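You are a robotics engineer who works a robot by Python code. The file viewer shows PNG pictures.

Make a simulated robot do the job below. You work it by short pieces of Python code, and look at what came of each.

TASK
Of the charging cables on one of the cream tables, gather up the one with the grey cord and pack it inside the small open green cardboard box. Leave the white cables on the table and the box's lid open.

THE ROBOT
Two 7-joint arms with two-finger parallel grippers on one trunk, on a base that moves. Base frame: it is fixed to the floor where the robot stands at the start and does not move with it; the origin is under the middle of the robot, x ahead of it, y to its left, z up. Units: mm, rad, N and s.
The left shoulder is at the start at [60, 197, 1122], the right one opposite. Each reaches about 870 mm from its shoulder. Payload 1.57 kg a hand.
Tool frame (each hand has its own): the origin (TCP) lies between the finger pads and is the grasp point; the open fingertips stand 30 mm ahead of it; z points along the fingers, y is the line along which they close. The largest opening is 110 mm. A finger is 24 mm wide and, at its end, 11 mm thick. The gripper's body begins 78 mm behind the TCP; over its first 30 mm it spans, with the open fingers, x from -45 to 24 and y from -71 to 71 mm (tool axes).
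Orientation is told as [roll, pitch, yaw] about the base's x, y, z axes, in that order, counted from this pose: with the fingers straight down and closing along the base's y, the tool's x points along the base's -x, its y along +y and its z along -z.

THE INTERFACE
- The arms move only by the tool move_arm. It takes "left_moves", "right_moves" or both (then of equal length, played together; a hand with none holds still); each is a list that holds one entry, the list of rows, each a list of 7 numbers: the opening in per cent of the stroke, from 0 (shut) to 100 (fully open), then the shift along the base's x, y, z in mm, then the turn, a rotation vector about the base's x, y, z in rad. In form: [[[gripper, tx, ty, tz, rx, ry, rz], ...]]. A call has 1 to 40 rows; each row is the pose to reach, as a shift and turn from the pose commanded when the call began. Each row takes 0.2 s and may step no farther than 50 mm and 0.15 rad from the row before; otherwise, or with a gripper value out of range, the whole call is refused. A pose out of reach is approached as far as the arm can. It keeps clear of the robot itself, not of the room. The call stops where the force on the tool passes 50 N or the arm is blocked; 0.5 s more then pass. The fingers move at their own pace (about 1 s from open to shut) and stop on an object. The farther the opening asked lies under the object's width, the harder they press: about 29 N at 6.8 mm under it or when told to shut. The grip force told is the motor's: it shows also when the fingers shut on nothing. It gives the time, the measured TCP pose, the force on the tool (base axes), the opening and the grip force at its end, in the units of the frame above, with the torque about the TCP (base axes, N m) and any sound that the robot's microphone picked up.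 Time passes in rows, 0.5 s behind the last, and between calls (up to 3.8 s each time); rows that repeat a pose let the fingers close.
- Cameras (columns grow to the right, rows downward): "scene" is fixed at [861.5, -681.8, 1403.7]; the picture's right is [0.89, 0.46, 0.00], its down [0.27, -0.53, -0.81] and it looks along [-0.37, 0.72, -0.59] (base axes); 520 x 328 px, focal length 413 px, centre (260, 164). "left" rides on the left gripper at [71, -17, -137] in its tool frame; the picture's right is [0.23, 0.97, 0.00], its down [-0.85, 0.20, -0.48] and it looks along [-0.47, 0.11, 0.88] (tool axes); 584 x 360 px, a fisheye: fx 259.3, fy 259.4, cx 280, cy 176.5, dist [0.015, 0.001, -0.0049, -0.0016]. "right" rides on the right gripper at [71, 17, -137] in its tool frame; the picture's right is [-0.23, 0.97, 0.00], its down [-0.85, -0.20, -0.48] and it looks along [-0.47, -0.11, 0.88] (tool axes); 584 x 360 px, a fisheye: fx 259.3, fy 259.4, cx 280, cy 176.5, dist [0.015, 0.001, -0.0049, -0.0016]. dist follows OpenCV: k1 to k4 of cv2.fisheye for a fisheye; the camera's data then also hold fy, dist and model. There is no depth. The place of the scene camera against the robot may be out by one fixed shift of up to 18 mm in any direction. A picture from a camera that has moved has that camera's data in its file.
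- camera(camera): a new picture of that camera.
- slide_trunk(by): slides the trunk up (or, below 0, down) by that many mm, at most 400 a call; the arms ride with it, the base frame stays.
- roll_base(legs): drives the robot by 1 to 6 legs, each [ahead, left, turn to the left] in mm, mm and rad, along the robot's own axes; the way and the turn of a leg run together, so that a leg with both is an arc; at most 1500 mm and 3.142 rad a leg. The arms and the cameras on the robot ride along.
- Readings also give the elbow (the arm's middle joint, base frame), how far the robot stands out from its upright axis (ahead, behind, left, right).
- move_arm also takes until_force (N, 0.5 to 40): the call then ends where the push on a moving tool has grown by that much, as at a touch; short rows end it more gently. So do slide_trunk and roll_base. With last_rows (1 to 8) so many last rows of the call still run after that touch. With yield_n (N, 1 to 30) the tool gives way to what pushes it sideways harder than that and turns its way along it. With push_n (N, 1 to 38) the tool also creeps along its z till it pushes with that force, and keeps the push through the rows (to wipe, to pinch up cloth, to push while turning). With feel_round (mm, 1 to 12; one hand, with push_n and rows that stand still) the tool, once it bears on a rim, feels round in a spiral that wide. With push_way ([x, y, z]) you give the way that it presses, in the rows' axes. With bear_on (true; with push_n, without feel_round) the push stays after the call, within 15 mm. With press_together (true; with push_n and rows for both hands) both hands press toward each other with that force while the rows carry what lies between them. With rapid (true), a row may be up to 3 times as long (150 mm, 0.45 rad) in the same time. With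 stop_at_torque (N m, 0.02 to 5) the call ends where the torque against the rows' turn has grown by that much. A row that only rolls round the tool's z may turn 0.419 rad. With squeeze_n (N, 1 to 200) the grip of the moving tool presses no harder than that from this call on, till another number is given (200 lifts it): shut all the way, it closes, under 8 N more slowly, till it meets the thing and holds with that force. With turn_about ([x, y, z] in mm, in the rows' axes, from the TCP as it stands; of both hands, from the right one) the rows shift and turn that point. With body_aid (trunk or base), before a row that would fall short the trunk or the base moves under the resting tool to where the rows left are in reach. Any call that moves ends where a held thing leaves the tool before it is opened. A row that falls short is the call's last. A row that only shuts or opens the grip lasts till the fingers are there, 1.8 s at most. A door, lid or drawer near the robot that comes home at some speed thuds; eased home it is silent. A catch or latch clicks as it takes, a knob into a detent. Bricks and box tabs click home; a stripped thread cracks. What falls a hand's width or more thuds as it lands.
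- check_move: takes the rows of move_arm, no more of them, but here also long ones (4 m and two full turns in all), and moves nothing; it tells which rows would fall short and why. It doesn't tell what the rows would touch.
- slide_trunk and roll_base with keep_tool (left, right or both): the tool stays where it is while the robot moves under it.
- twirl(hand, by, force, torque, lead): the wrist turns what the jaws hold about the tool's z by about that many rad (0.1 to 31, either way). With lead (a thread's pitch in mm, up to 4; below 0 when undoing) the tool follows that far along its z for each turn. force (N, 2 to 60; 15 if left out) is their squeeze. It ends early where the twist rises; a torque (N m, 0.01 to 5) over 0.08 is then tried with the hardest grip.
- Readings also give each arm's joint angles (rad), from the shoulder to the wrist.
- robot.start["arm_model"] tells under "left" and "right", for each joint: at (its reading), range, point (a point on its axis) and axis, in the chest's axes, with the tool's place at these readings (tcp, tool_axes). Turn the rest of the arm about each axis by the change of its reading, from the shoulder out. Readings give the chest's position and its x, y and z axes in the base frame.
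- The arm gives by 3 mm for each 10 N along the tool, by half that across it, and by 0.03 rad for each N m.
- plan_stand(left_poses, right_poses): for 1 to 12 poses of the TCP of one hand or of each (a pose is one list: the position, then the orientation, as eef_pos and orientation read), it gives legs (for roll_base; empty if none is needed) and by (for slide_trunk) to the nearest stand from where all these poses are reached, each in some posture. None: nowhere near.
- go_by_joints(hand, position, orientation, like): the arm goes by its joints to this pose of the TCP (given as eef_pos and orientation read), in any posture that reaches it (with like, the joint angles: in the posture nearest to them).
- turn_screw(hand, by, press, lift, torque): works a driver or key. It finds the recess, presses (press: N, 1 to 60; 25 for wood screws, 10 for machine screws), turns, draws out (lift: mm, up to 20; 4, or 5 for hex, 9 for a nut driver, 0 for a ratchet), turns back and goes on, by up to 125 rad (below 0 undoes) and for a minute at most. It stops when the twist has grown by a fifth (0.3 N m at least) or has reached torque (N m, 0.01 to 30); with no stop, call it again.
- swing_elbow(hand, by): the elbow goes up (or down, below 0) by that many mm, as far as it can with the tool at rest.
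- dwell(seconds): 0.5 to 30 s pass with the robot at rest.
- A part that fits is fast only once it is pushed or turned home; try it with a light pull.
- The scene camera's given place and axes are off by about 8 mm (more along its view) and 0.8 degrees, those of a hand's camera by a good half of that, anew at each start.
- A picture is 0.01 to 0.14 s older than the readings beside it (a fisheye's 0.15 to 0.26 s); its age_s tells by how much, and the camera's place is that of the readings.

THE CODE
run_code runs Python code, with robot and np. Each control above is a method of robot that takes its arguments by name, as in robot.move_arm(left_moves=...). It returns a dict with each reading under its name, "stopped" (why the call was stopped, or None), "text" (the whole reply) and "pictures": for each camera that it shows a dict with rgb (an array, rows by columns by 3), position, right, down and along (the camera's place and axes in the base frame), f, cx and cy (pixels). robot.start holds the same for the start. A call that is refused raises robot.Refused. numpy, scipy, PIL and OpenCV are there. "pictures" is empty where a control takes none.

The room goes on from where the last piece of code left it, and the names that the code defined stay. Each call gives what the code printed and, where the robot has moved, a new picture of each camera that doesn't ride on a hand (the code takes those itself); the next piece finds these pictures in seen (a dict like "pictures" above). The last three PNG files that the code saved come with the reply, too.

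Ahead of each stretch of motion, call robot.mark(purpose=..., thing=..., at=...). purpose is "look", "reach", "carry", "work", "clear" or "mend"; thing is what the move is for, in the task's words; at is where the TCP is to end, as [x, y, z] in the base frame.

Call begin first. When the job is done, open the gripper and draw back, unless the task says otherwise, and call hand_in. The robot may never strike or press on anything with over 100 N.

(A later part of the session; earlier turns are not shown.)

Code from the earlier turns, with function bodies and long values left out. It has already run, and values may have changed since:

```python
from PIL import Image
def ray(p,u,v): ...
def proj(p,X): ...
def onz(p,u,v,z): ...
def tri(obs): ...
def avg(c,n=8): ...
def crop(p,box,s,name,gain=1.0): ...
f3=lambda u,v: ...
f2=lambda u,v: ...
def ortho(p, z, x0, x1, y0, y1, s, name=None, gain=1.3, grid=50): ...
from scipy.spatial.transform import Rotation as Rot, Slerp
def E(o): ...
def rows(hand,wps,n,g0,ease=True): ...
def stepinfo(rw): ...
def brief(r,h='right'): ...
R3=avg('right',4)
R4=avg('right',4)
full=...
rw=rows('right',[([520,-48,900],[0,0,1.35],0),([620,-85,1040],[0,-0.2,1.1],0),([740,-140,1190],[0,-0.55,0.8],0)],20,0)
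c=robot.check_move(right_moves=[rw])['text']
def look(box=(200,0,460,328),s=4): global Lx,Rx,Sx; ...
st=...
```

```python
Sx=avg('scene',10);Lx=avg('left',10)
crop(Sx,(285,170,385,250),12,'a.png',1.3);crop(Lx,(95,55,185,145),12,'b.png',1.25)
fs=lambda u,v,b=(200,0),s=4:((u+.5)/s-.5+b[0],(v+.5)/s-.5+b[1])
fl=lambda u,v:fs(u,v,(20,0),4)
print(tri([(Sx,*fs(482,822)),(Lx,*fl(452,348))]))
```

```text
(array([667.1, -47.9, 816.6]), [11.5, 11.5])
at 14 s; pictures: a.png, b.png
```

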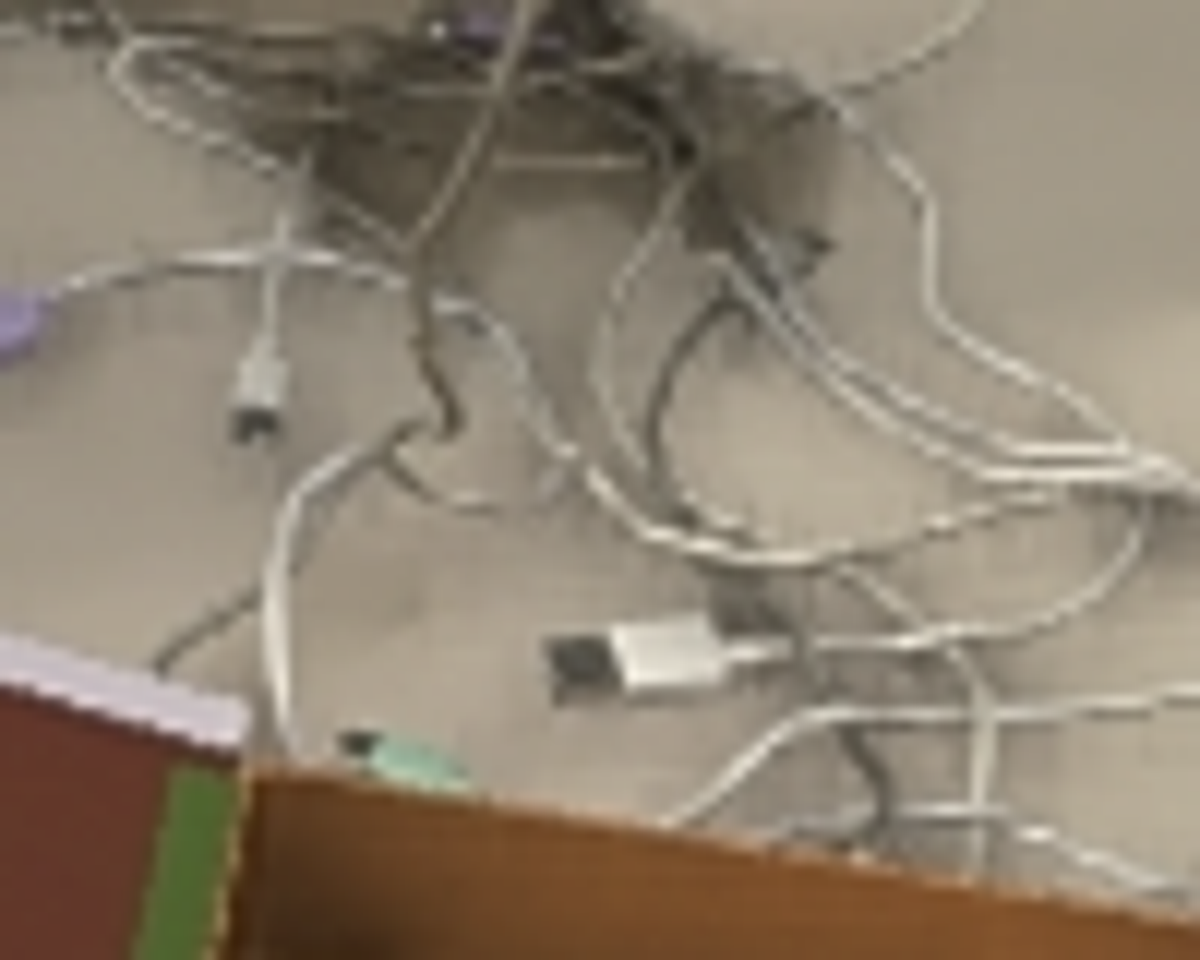

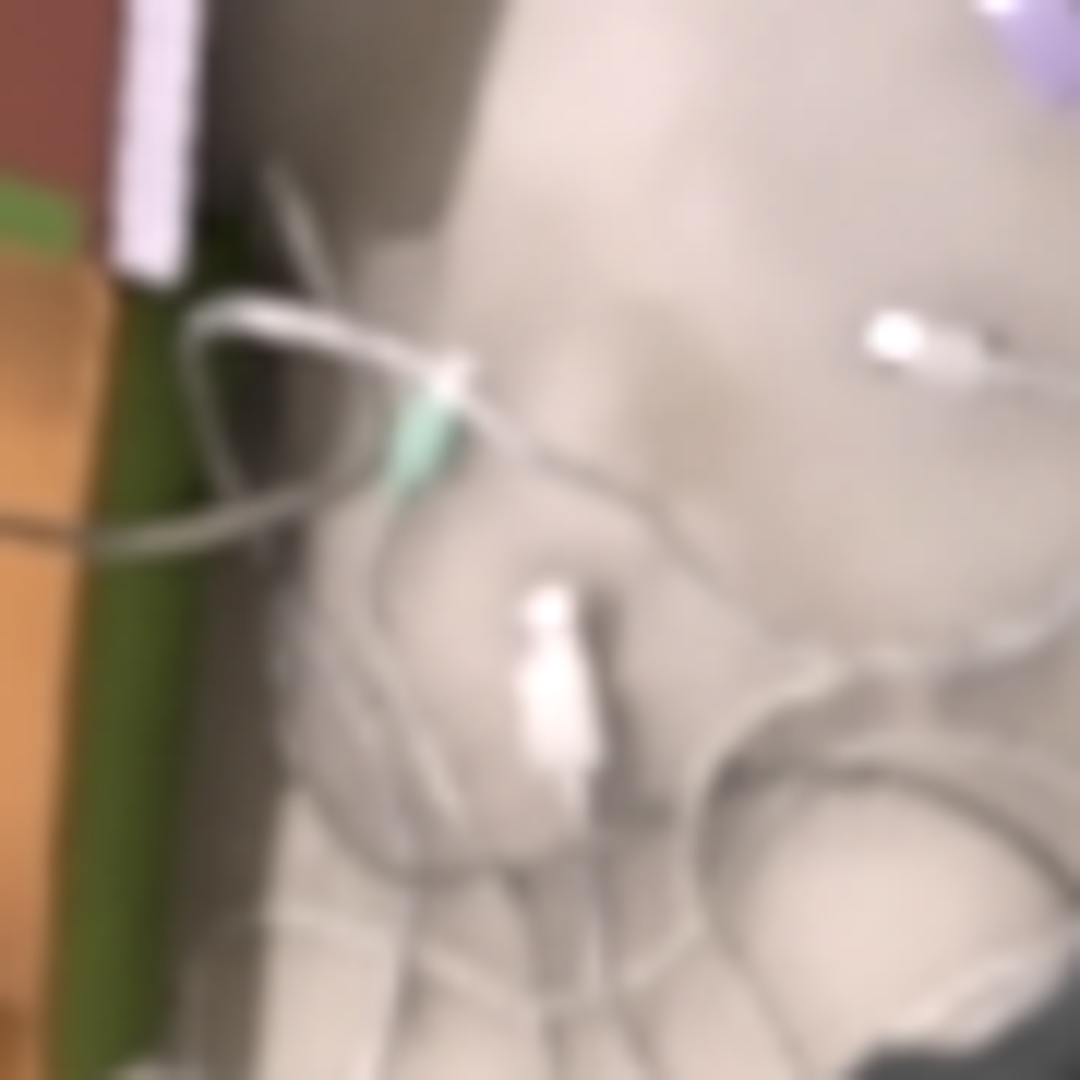

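```python
rw=rows('right',[([745,-95,1380],[0,-0.95,0.6],0)],12,0)
st=robot.move_arm(right_moves=[rw]); brief(st)
look()
```

```text
stopped None t 16.8 {'right_eef_pos': [744.4, -94.5, 1378.5], 'right_orientation': [-0.011, -0.948, 0.608], 'right_force': [0.1, -0.1, -0.5], 'right_wrist_torque': [0.06, -0.03, 0.01], 'right_opening': 14.8, 'right_gripper_force': 18.2, 'right_joint angles': [0.335, -0.178, 0.145, 1.58, 0.449, 0.873, -0.527], 'right_elbow': [284.1, -267.7, 1435.1]} [178.5, -109.7, 1121.9]
right joints allow a turn about the tool's z of: [3.665, -2.618]
at 18 s; pictures: scene, a.png, b.png, c.png
```

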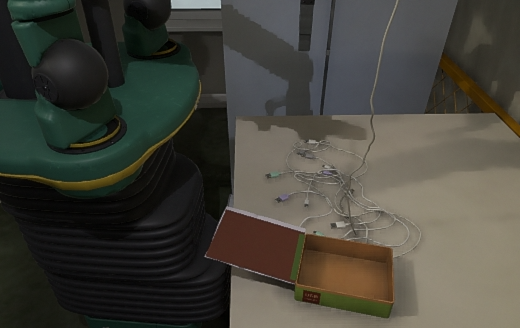

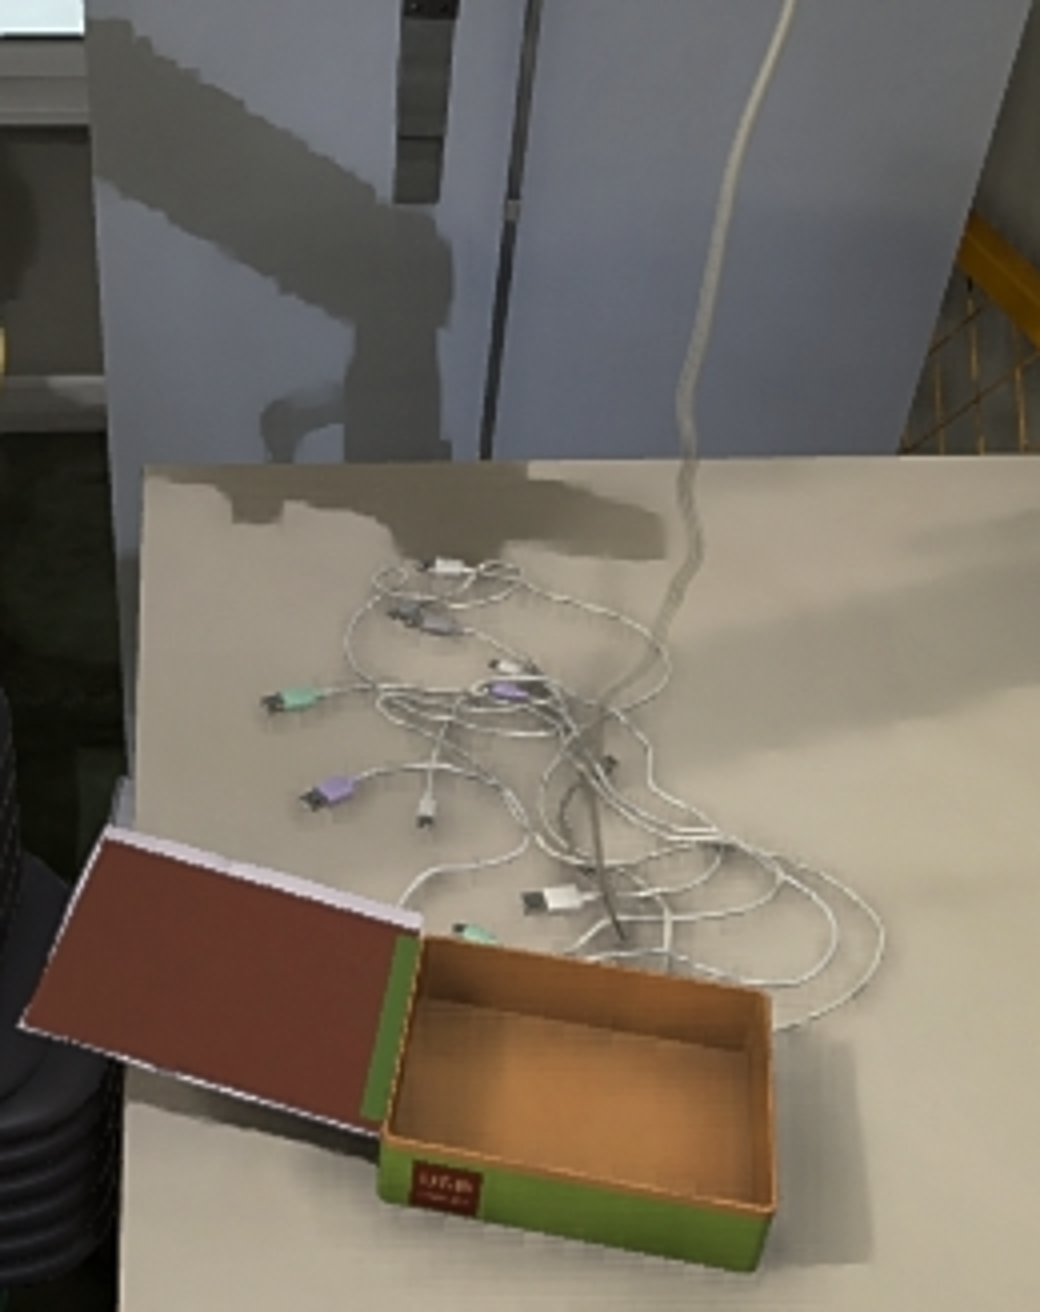

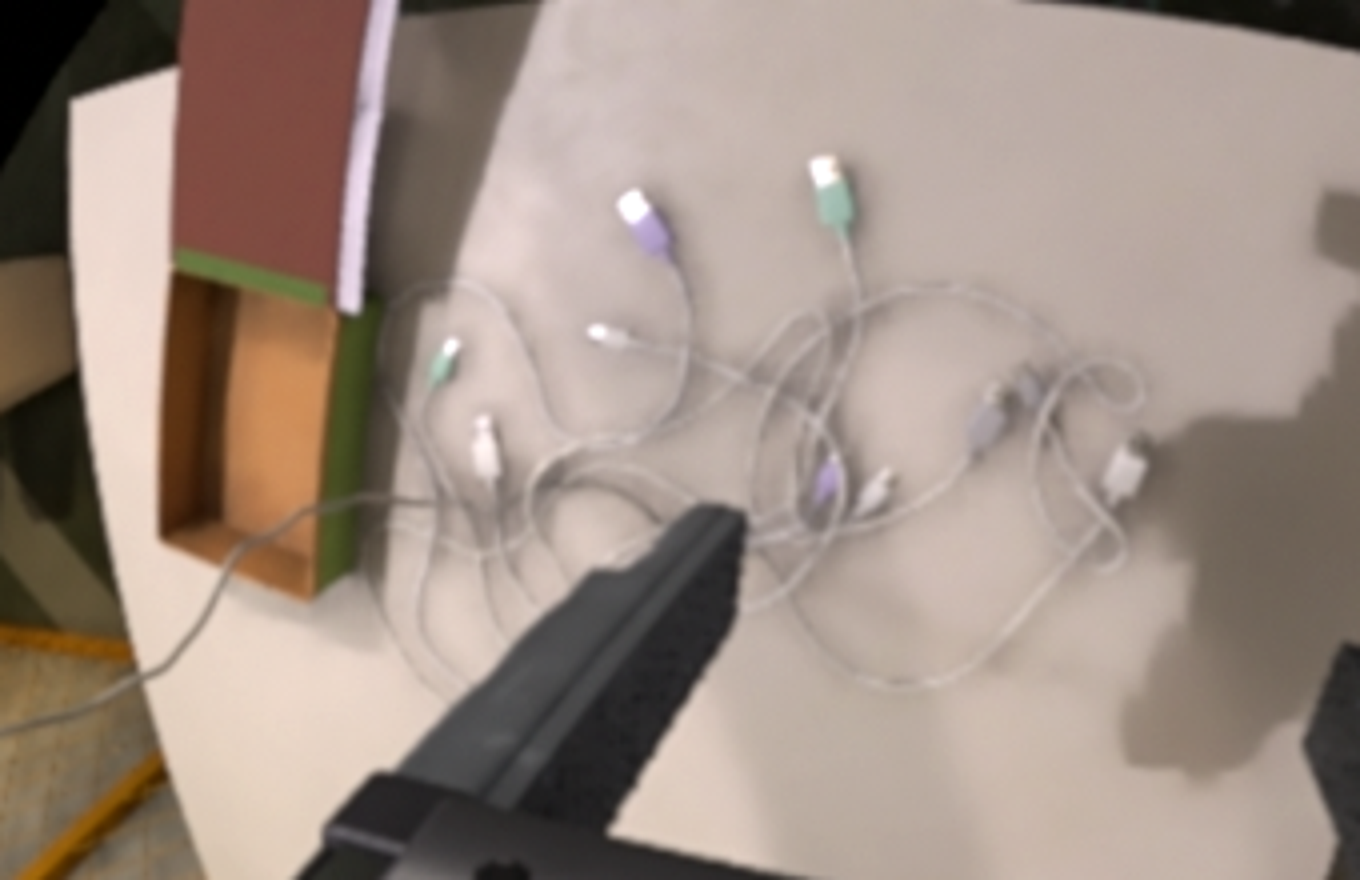

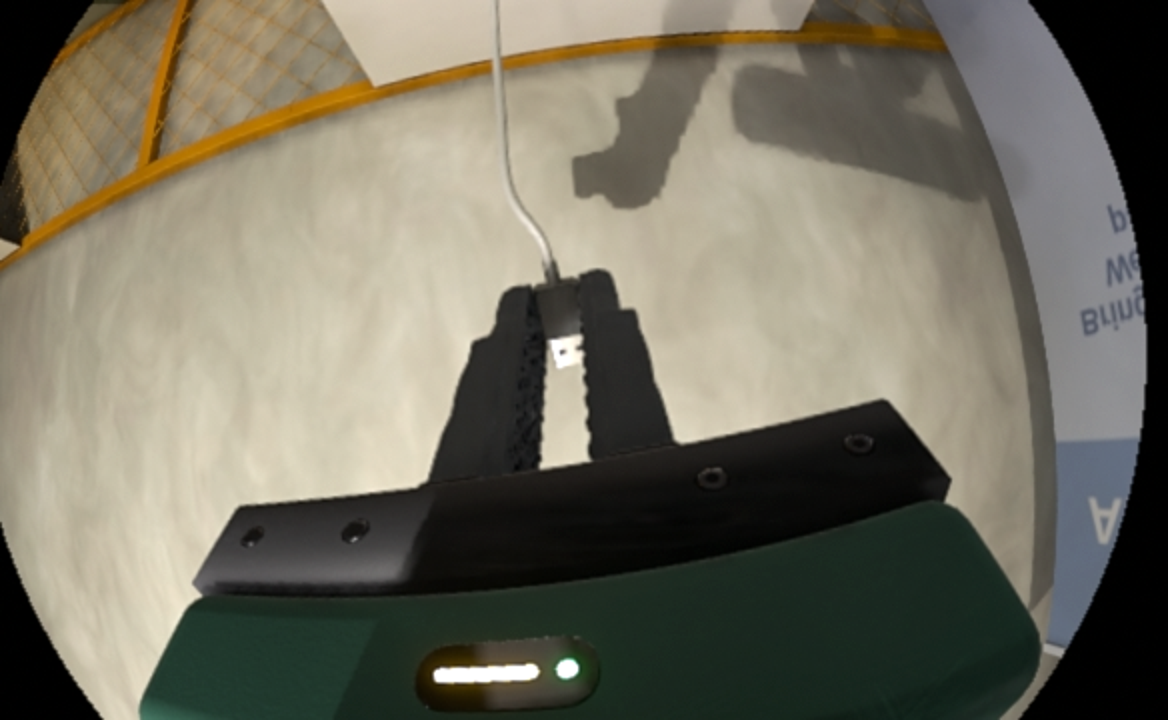

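```python
rw=rows('right',[([750,-135,1540],[0,-1.3,0.45],0)],16,0)
st=robot.move_arm(right_moves=[rw]); brief(st)
look()
```

```text
stopped None t 21.1 {'right_eef_pos': [751.9, -134.6, 1539.0], 'right_orientation': [0.014, -1.299, 0.433], 'right_force': [-0.2, 0.9, -0.4], 'right_wrist_torque': [0.0, 0.0, 0.01], 'right_opening': 14.8, 'right_gripper_force': 17.1, 'right_joint angles': [0.363, -0.199, 0.084, 1.297, 0.471, 0.812, -0.412], 'right_elbow': [282.7, -266.6, 1435.5]} [178.3, -109.8, 1121.9]
right joints allow a turn about the tool's z of: [3.491, -2.793]
at 22 s; pictures: scene, a.png, b.png, c.png
```

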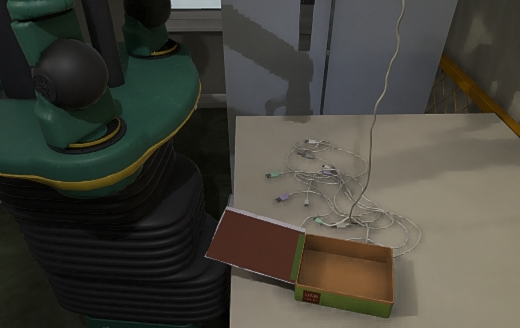

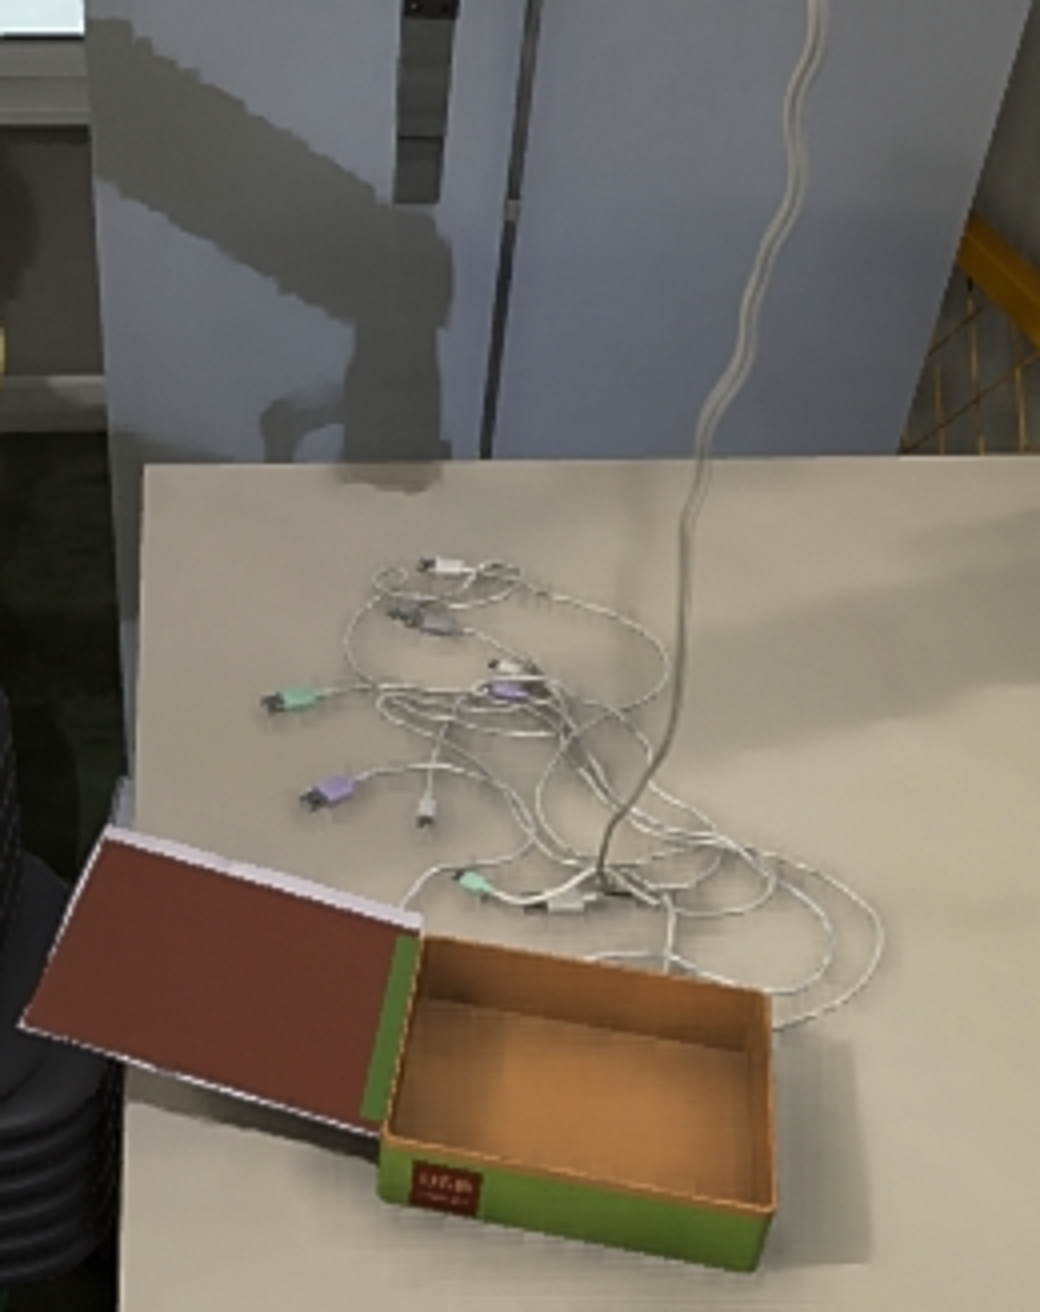

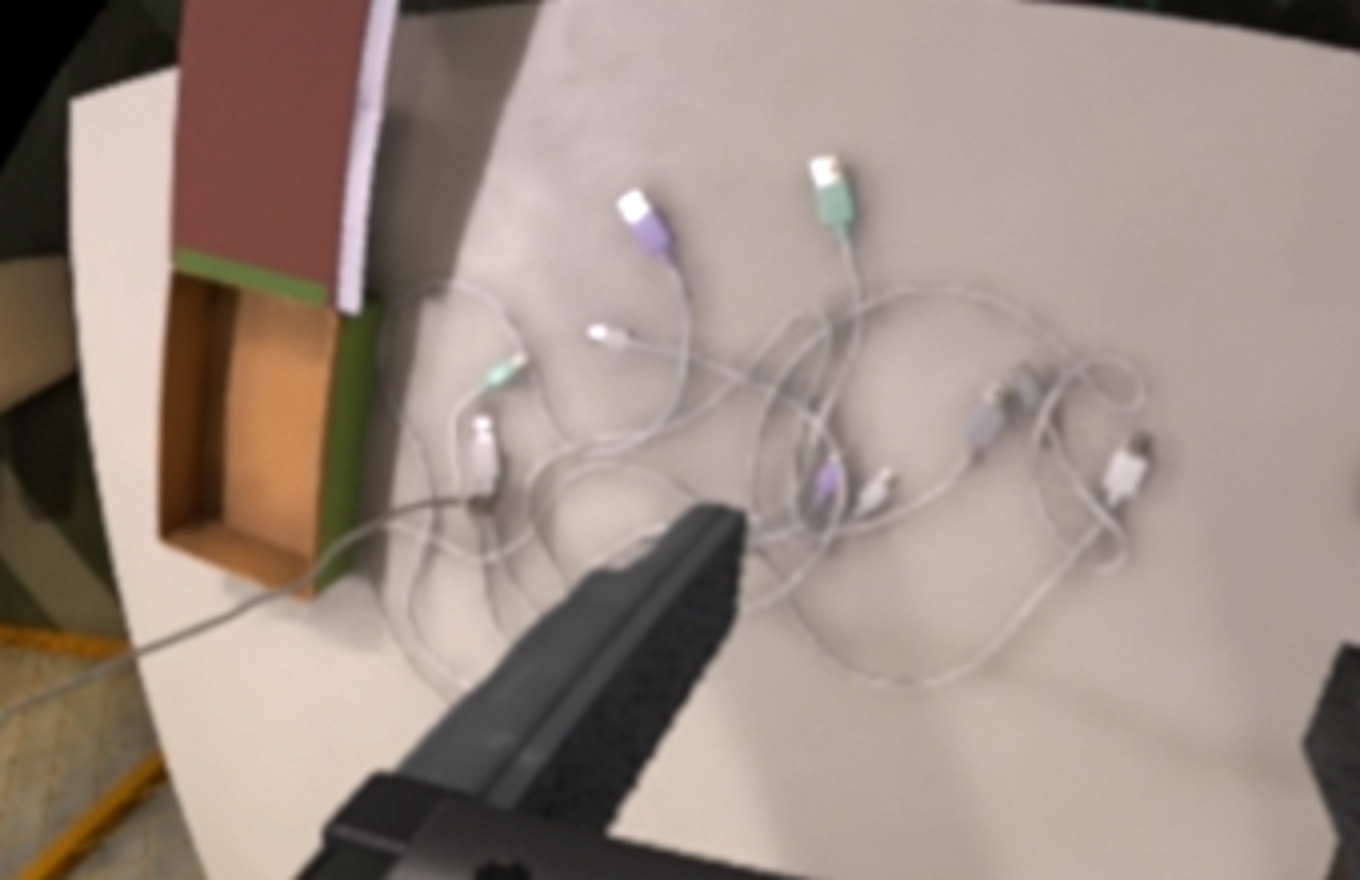

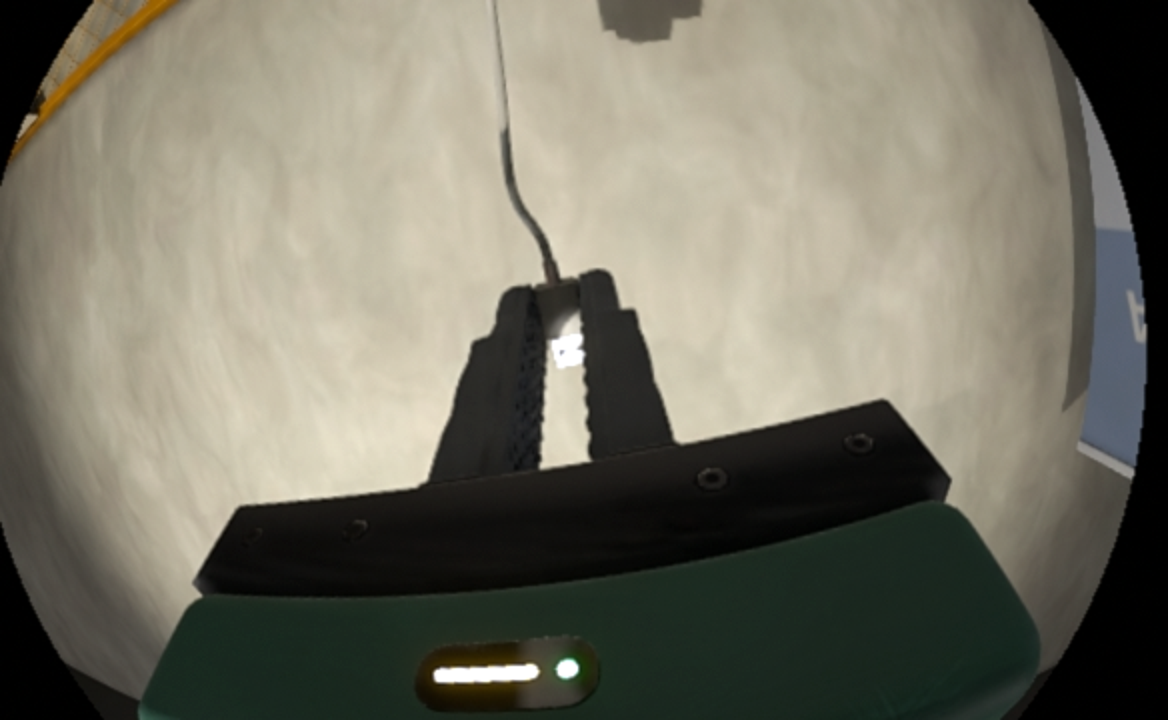

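```python
rw=rows('right',[([748,-135,1645],[0,-1.42,0.42],0)],12,0)
c=robot.check_move(right_moves=[rw])['text'];print(c)
st=robot.move_arm(right_moves=[rw]); brief(st)
look()
```

```text
every row is in reach
stopped None t 25.4 {'right_eef_pos': [746.3, -136.0, 1645.7], 'right_orientation': [0.007, -1.418, 0.419], 'right_force': [-0.4, -0.2, -0.1], 'right_wrist_torque': [-0.04, 0.02, -0.01], 'right_opening': 14.8, 'right_gripper_force': 18.0, 'right_joint angles': [0.36, 0.01, 0.134, 0.731, 0.311, 1.007, -0.211], 'right_elbow': [346.3, -264.7, 1430.3]} [178.5, -109.8, 1121.9]
right joints allow a turn about the tool's z of: [3.142, -2.793]
at 27 s; pictures: scene, a.png, b.png, c.png
```

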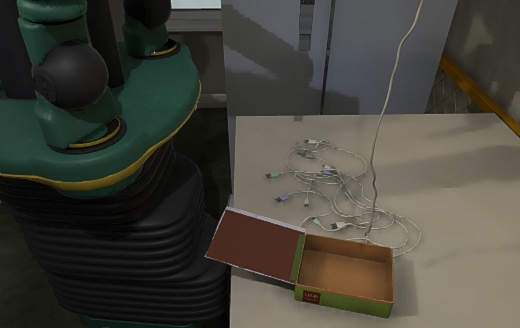

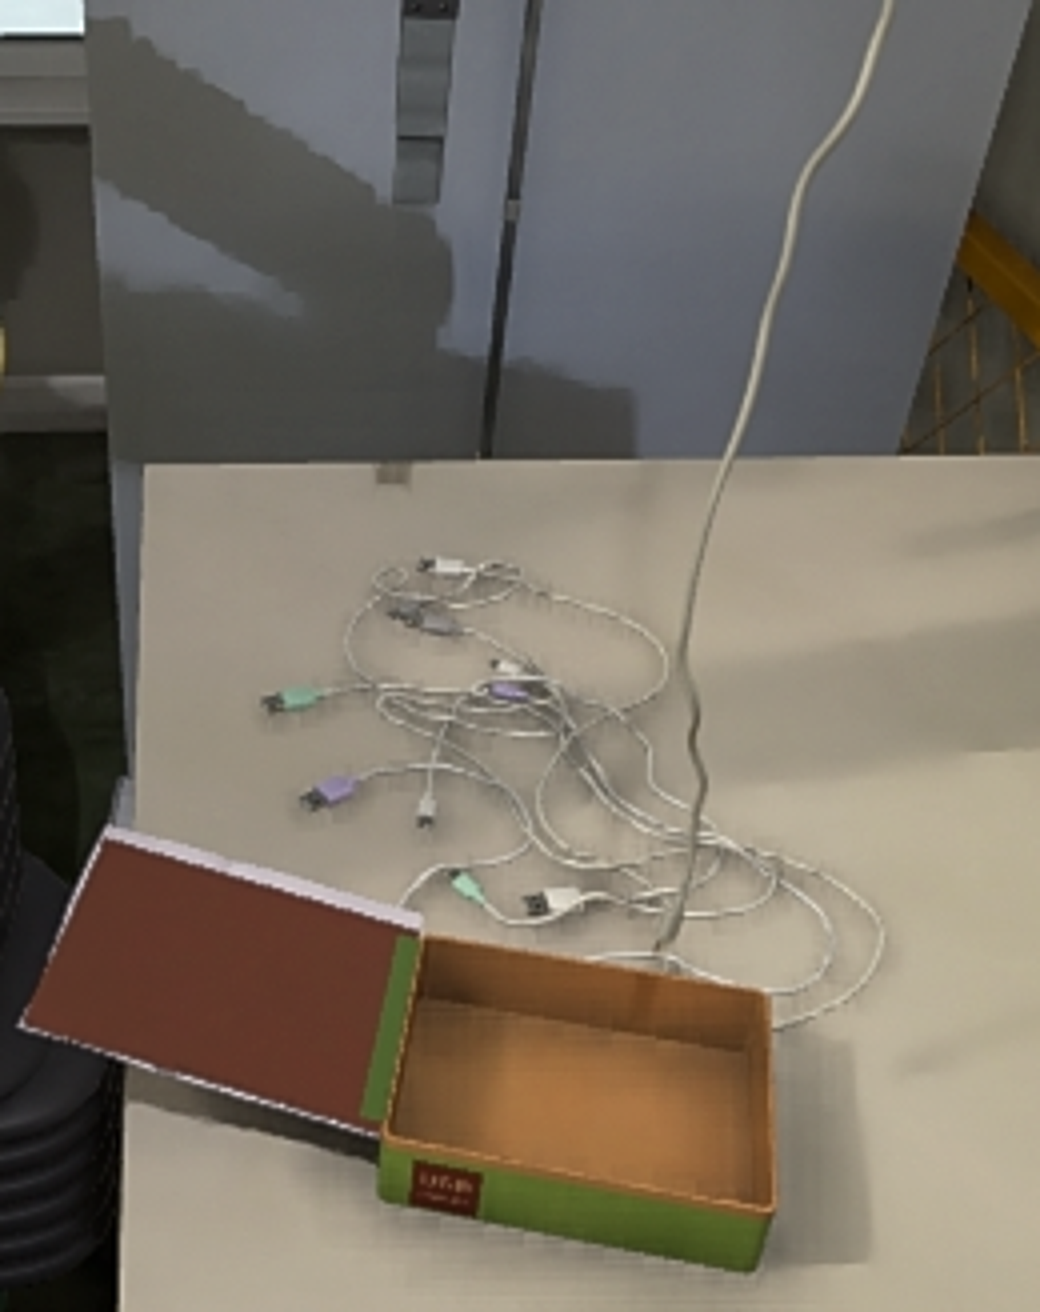

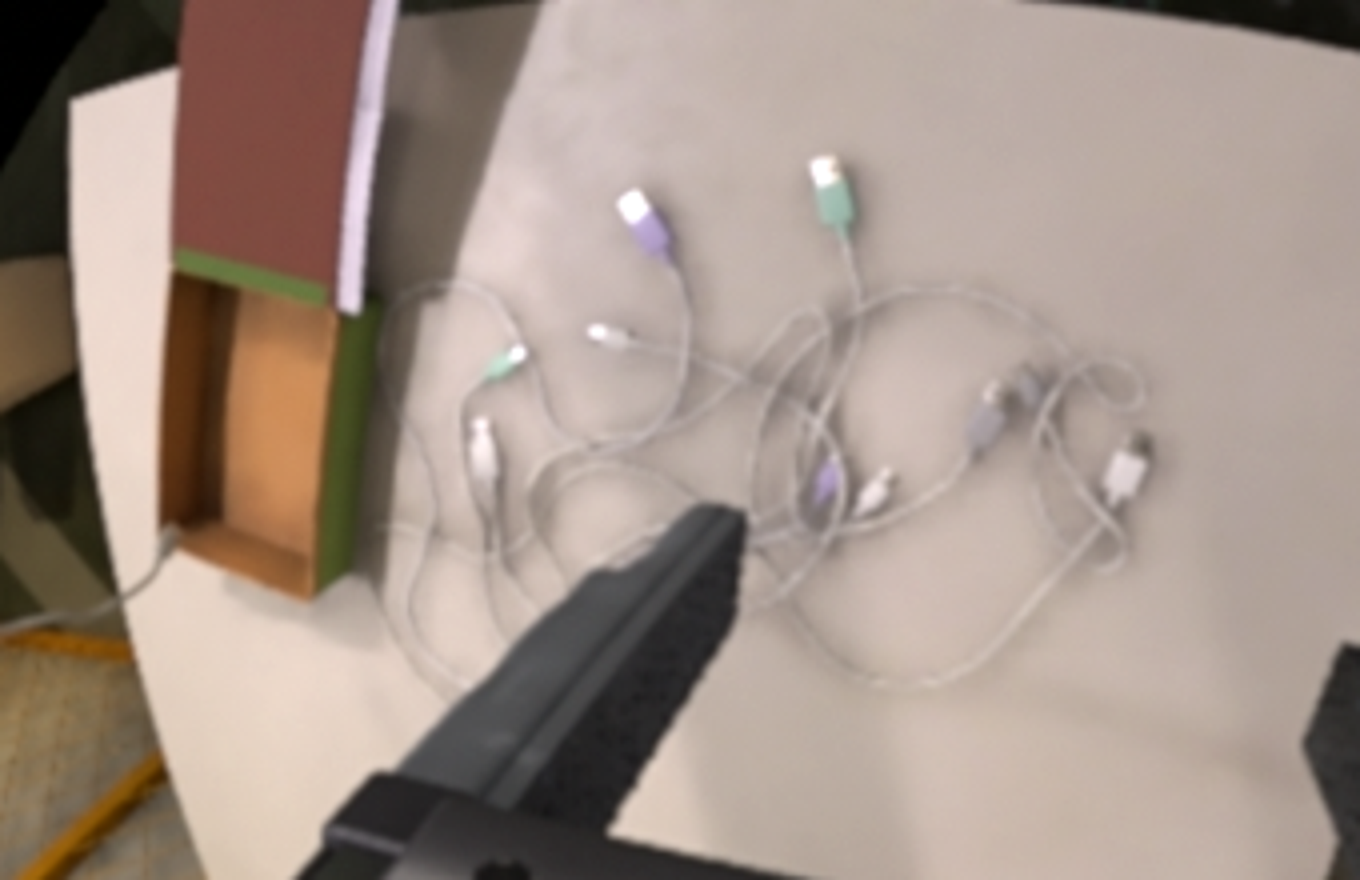

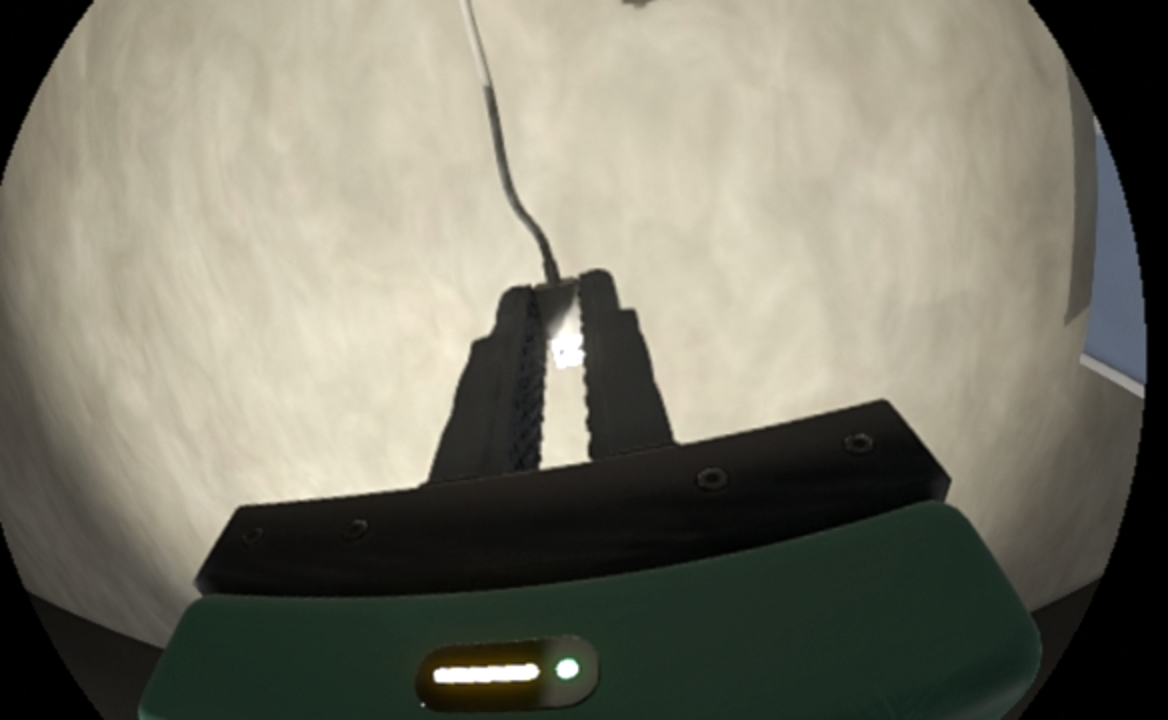

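```python
print(tri([(Sx,*fs(657,948)),(Lx,*fl(178,527))]))
ims=[];pp=[]
for i in range(6):
    a=robot.camera(camera='scene')['pictures']['scene'];b=robot.camera(camera='left')['pictures']['left'];pp.append((a,b))
    ims.append(np.vstack([a['rgb'][200:280,325:405],b['rgb'][90:170,30:110]]))
m=np.hstack(ims);Image.fromarray(np.clip(m*1.3,0,255).astype(np.uint8)).resize((m.shape[1]*3,m.shape[0]*3),Image.BICUBIC).save('a.png')
crop(pp[-1][0],(285,190,405,320),8,'b.png',1.3);crop(pp[-1][1],(20,50,140,180),8,'c.png',1.3)
```

```text
(array([ 789.6, -141.5,  868.5]), [1.5, 1.5])
at 27 s; pictures: a.png, b.png, c.png
```

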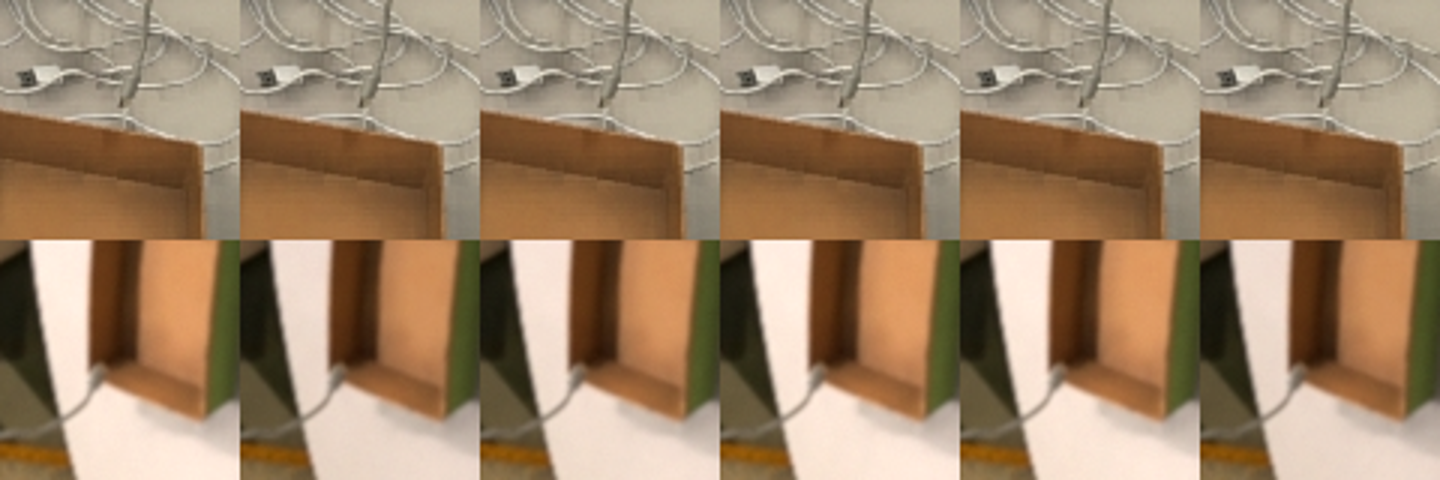

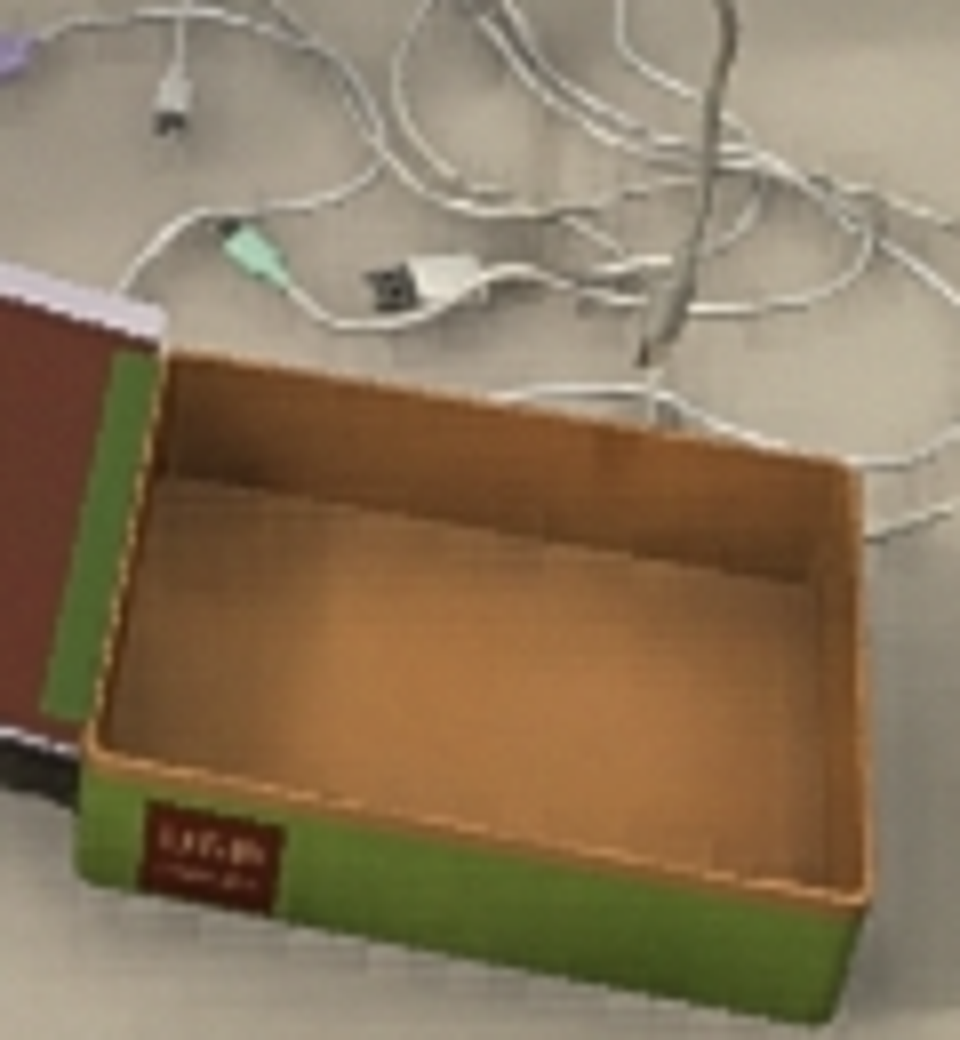

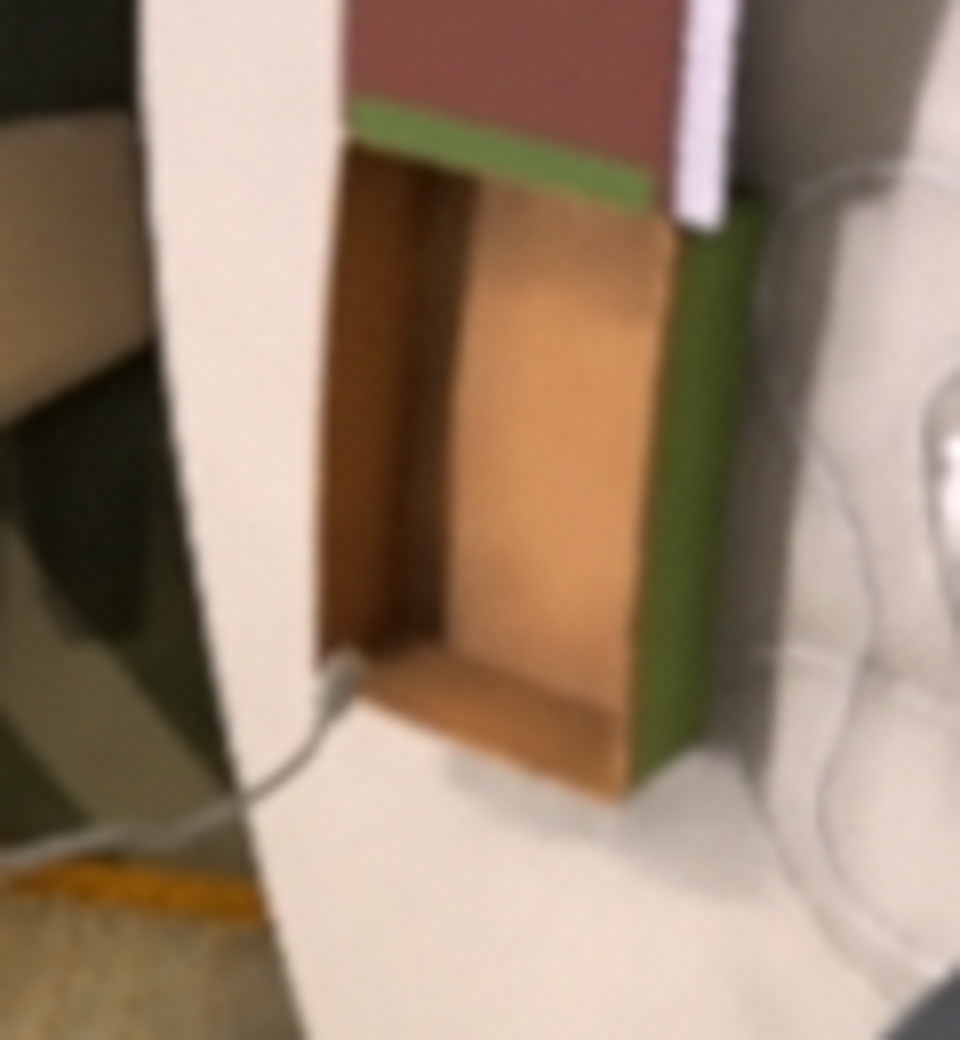

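```python
C=np.array([774.,-167.]);an=np.radians(13.7);U=np.array([np.cos(an),np.sin(an)]);V=np.array([-U[1],U[0]])
B0=Rot.from_matrix(np.diag([-1.,1,-1]))
for uv in [(890,0),(800,190),(683,660),(700,790)]:
    o,d=ray(Sx,*fs(*uv));print((o+d*(-141-o[1])/d[1]).round(0))
def tcp_for(h,z,pitch,yaw,extra=(0,0)):
    off=(E([0,pitch,yaw])*B0).apply([35,-15,26])[:2]+np.array(extra)
    return [*(np.array(h)-off),z]
def hang(phi,a=36,b=22): return C+a*np.cos(phi)*U+b*np.sin(phi)*V
pit=lambda z:float(np.interp(z,[850,1000,1645],[-0.15,-0.45,-1.42]))
wps=[(tcp_for(hang(np.radians(170)),1580,pit(1580),0.4,(12,0)),[0,pit(1580),0.4],0)]
for k in range(0,9):
    z=1548-k*300/12; ph=np.radians(150-30*k)
    wps.append((tcp_for(hang(ph),z,pit(z),0.4,(12-k,0)),[0,pit(z),0.4],0))
for w in wps: print(np.round(w[0]))
rw=rows('right',wps,28,0);print(stepinfo(rw))
c=robot.check_move(right_moves=[rw])['text'];print(c)
if 'every row' in c:
    robot.mark(purpose="carry",thing="grey cable, coiled into the green box",at=[790,-150,815])
    st=robot.move_arm(right_moves=[rw]); brief(st)
def lookbox():
    global Sx,Lx,Rx
    Sx=avg('scene',4);Lx=avg('left',4);Rx=avg('right',3)
    crop(Sx,(270,130,430,328),6,'a.png',1.3);crop(Lx,(10,50,140,180),8,'b.png',1.3);crop(Rx,(0,0,584,360),2,'c.png',1.2)
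lookbox()
```

```text
[ 800. -141. 1272.]
[ 786. -141. 1212.]
[ 778. -141. 1023.]
[ 795. -141.  963.]
[ 706. -164. 1580.]
[ 710. -156. 1548.]
[ 723. -144. 1523.]
[ 742. -136. 1498.]
[ 763. -134. 1473.]
[ 780. -138. 1448.]
[ 790. -147. 1423.]
[ 790. -158. 1398.]
[ 782. -169. 1373.]
[ 768. -175. 1348.]
(np.float64(16.4), 0.02296553152820993)
every row is in reach
stopped None t 33.1 {'right_eef_pos': [768.1, -174.7, 1348.5], 'right_orientation': [-0.002, -0.968, 0.399], 'right_force': [-0.1, -0.4, 0.3], 'right_wrist_torque': [0.02, -0.01, -0.02], 'right_opening': 14.8, 'right_gripper_force': 17.5, 'right_joint angles': [0.429, -0.216, 0.084, 1.726, 0.457, 0.742, -0.543], 'right_elbow': [275.0, -264.4, 1431.5]} [178.5, -109.9, 1122.4]
right joints allow a turn about the tool's z of: [3.665, -2.618]
at 33 s; pictures: scene, a.png, b.png, c.png
```

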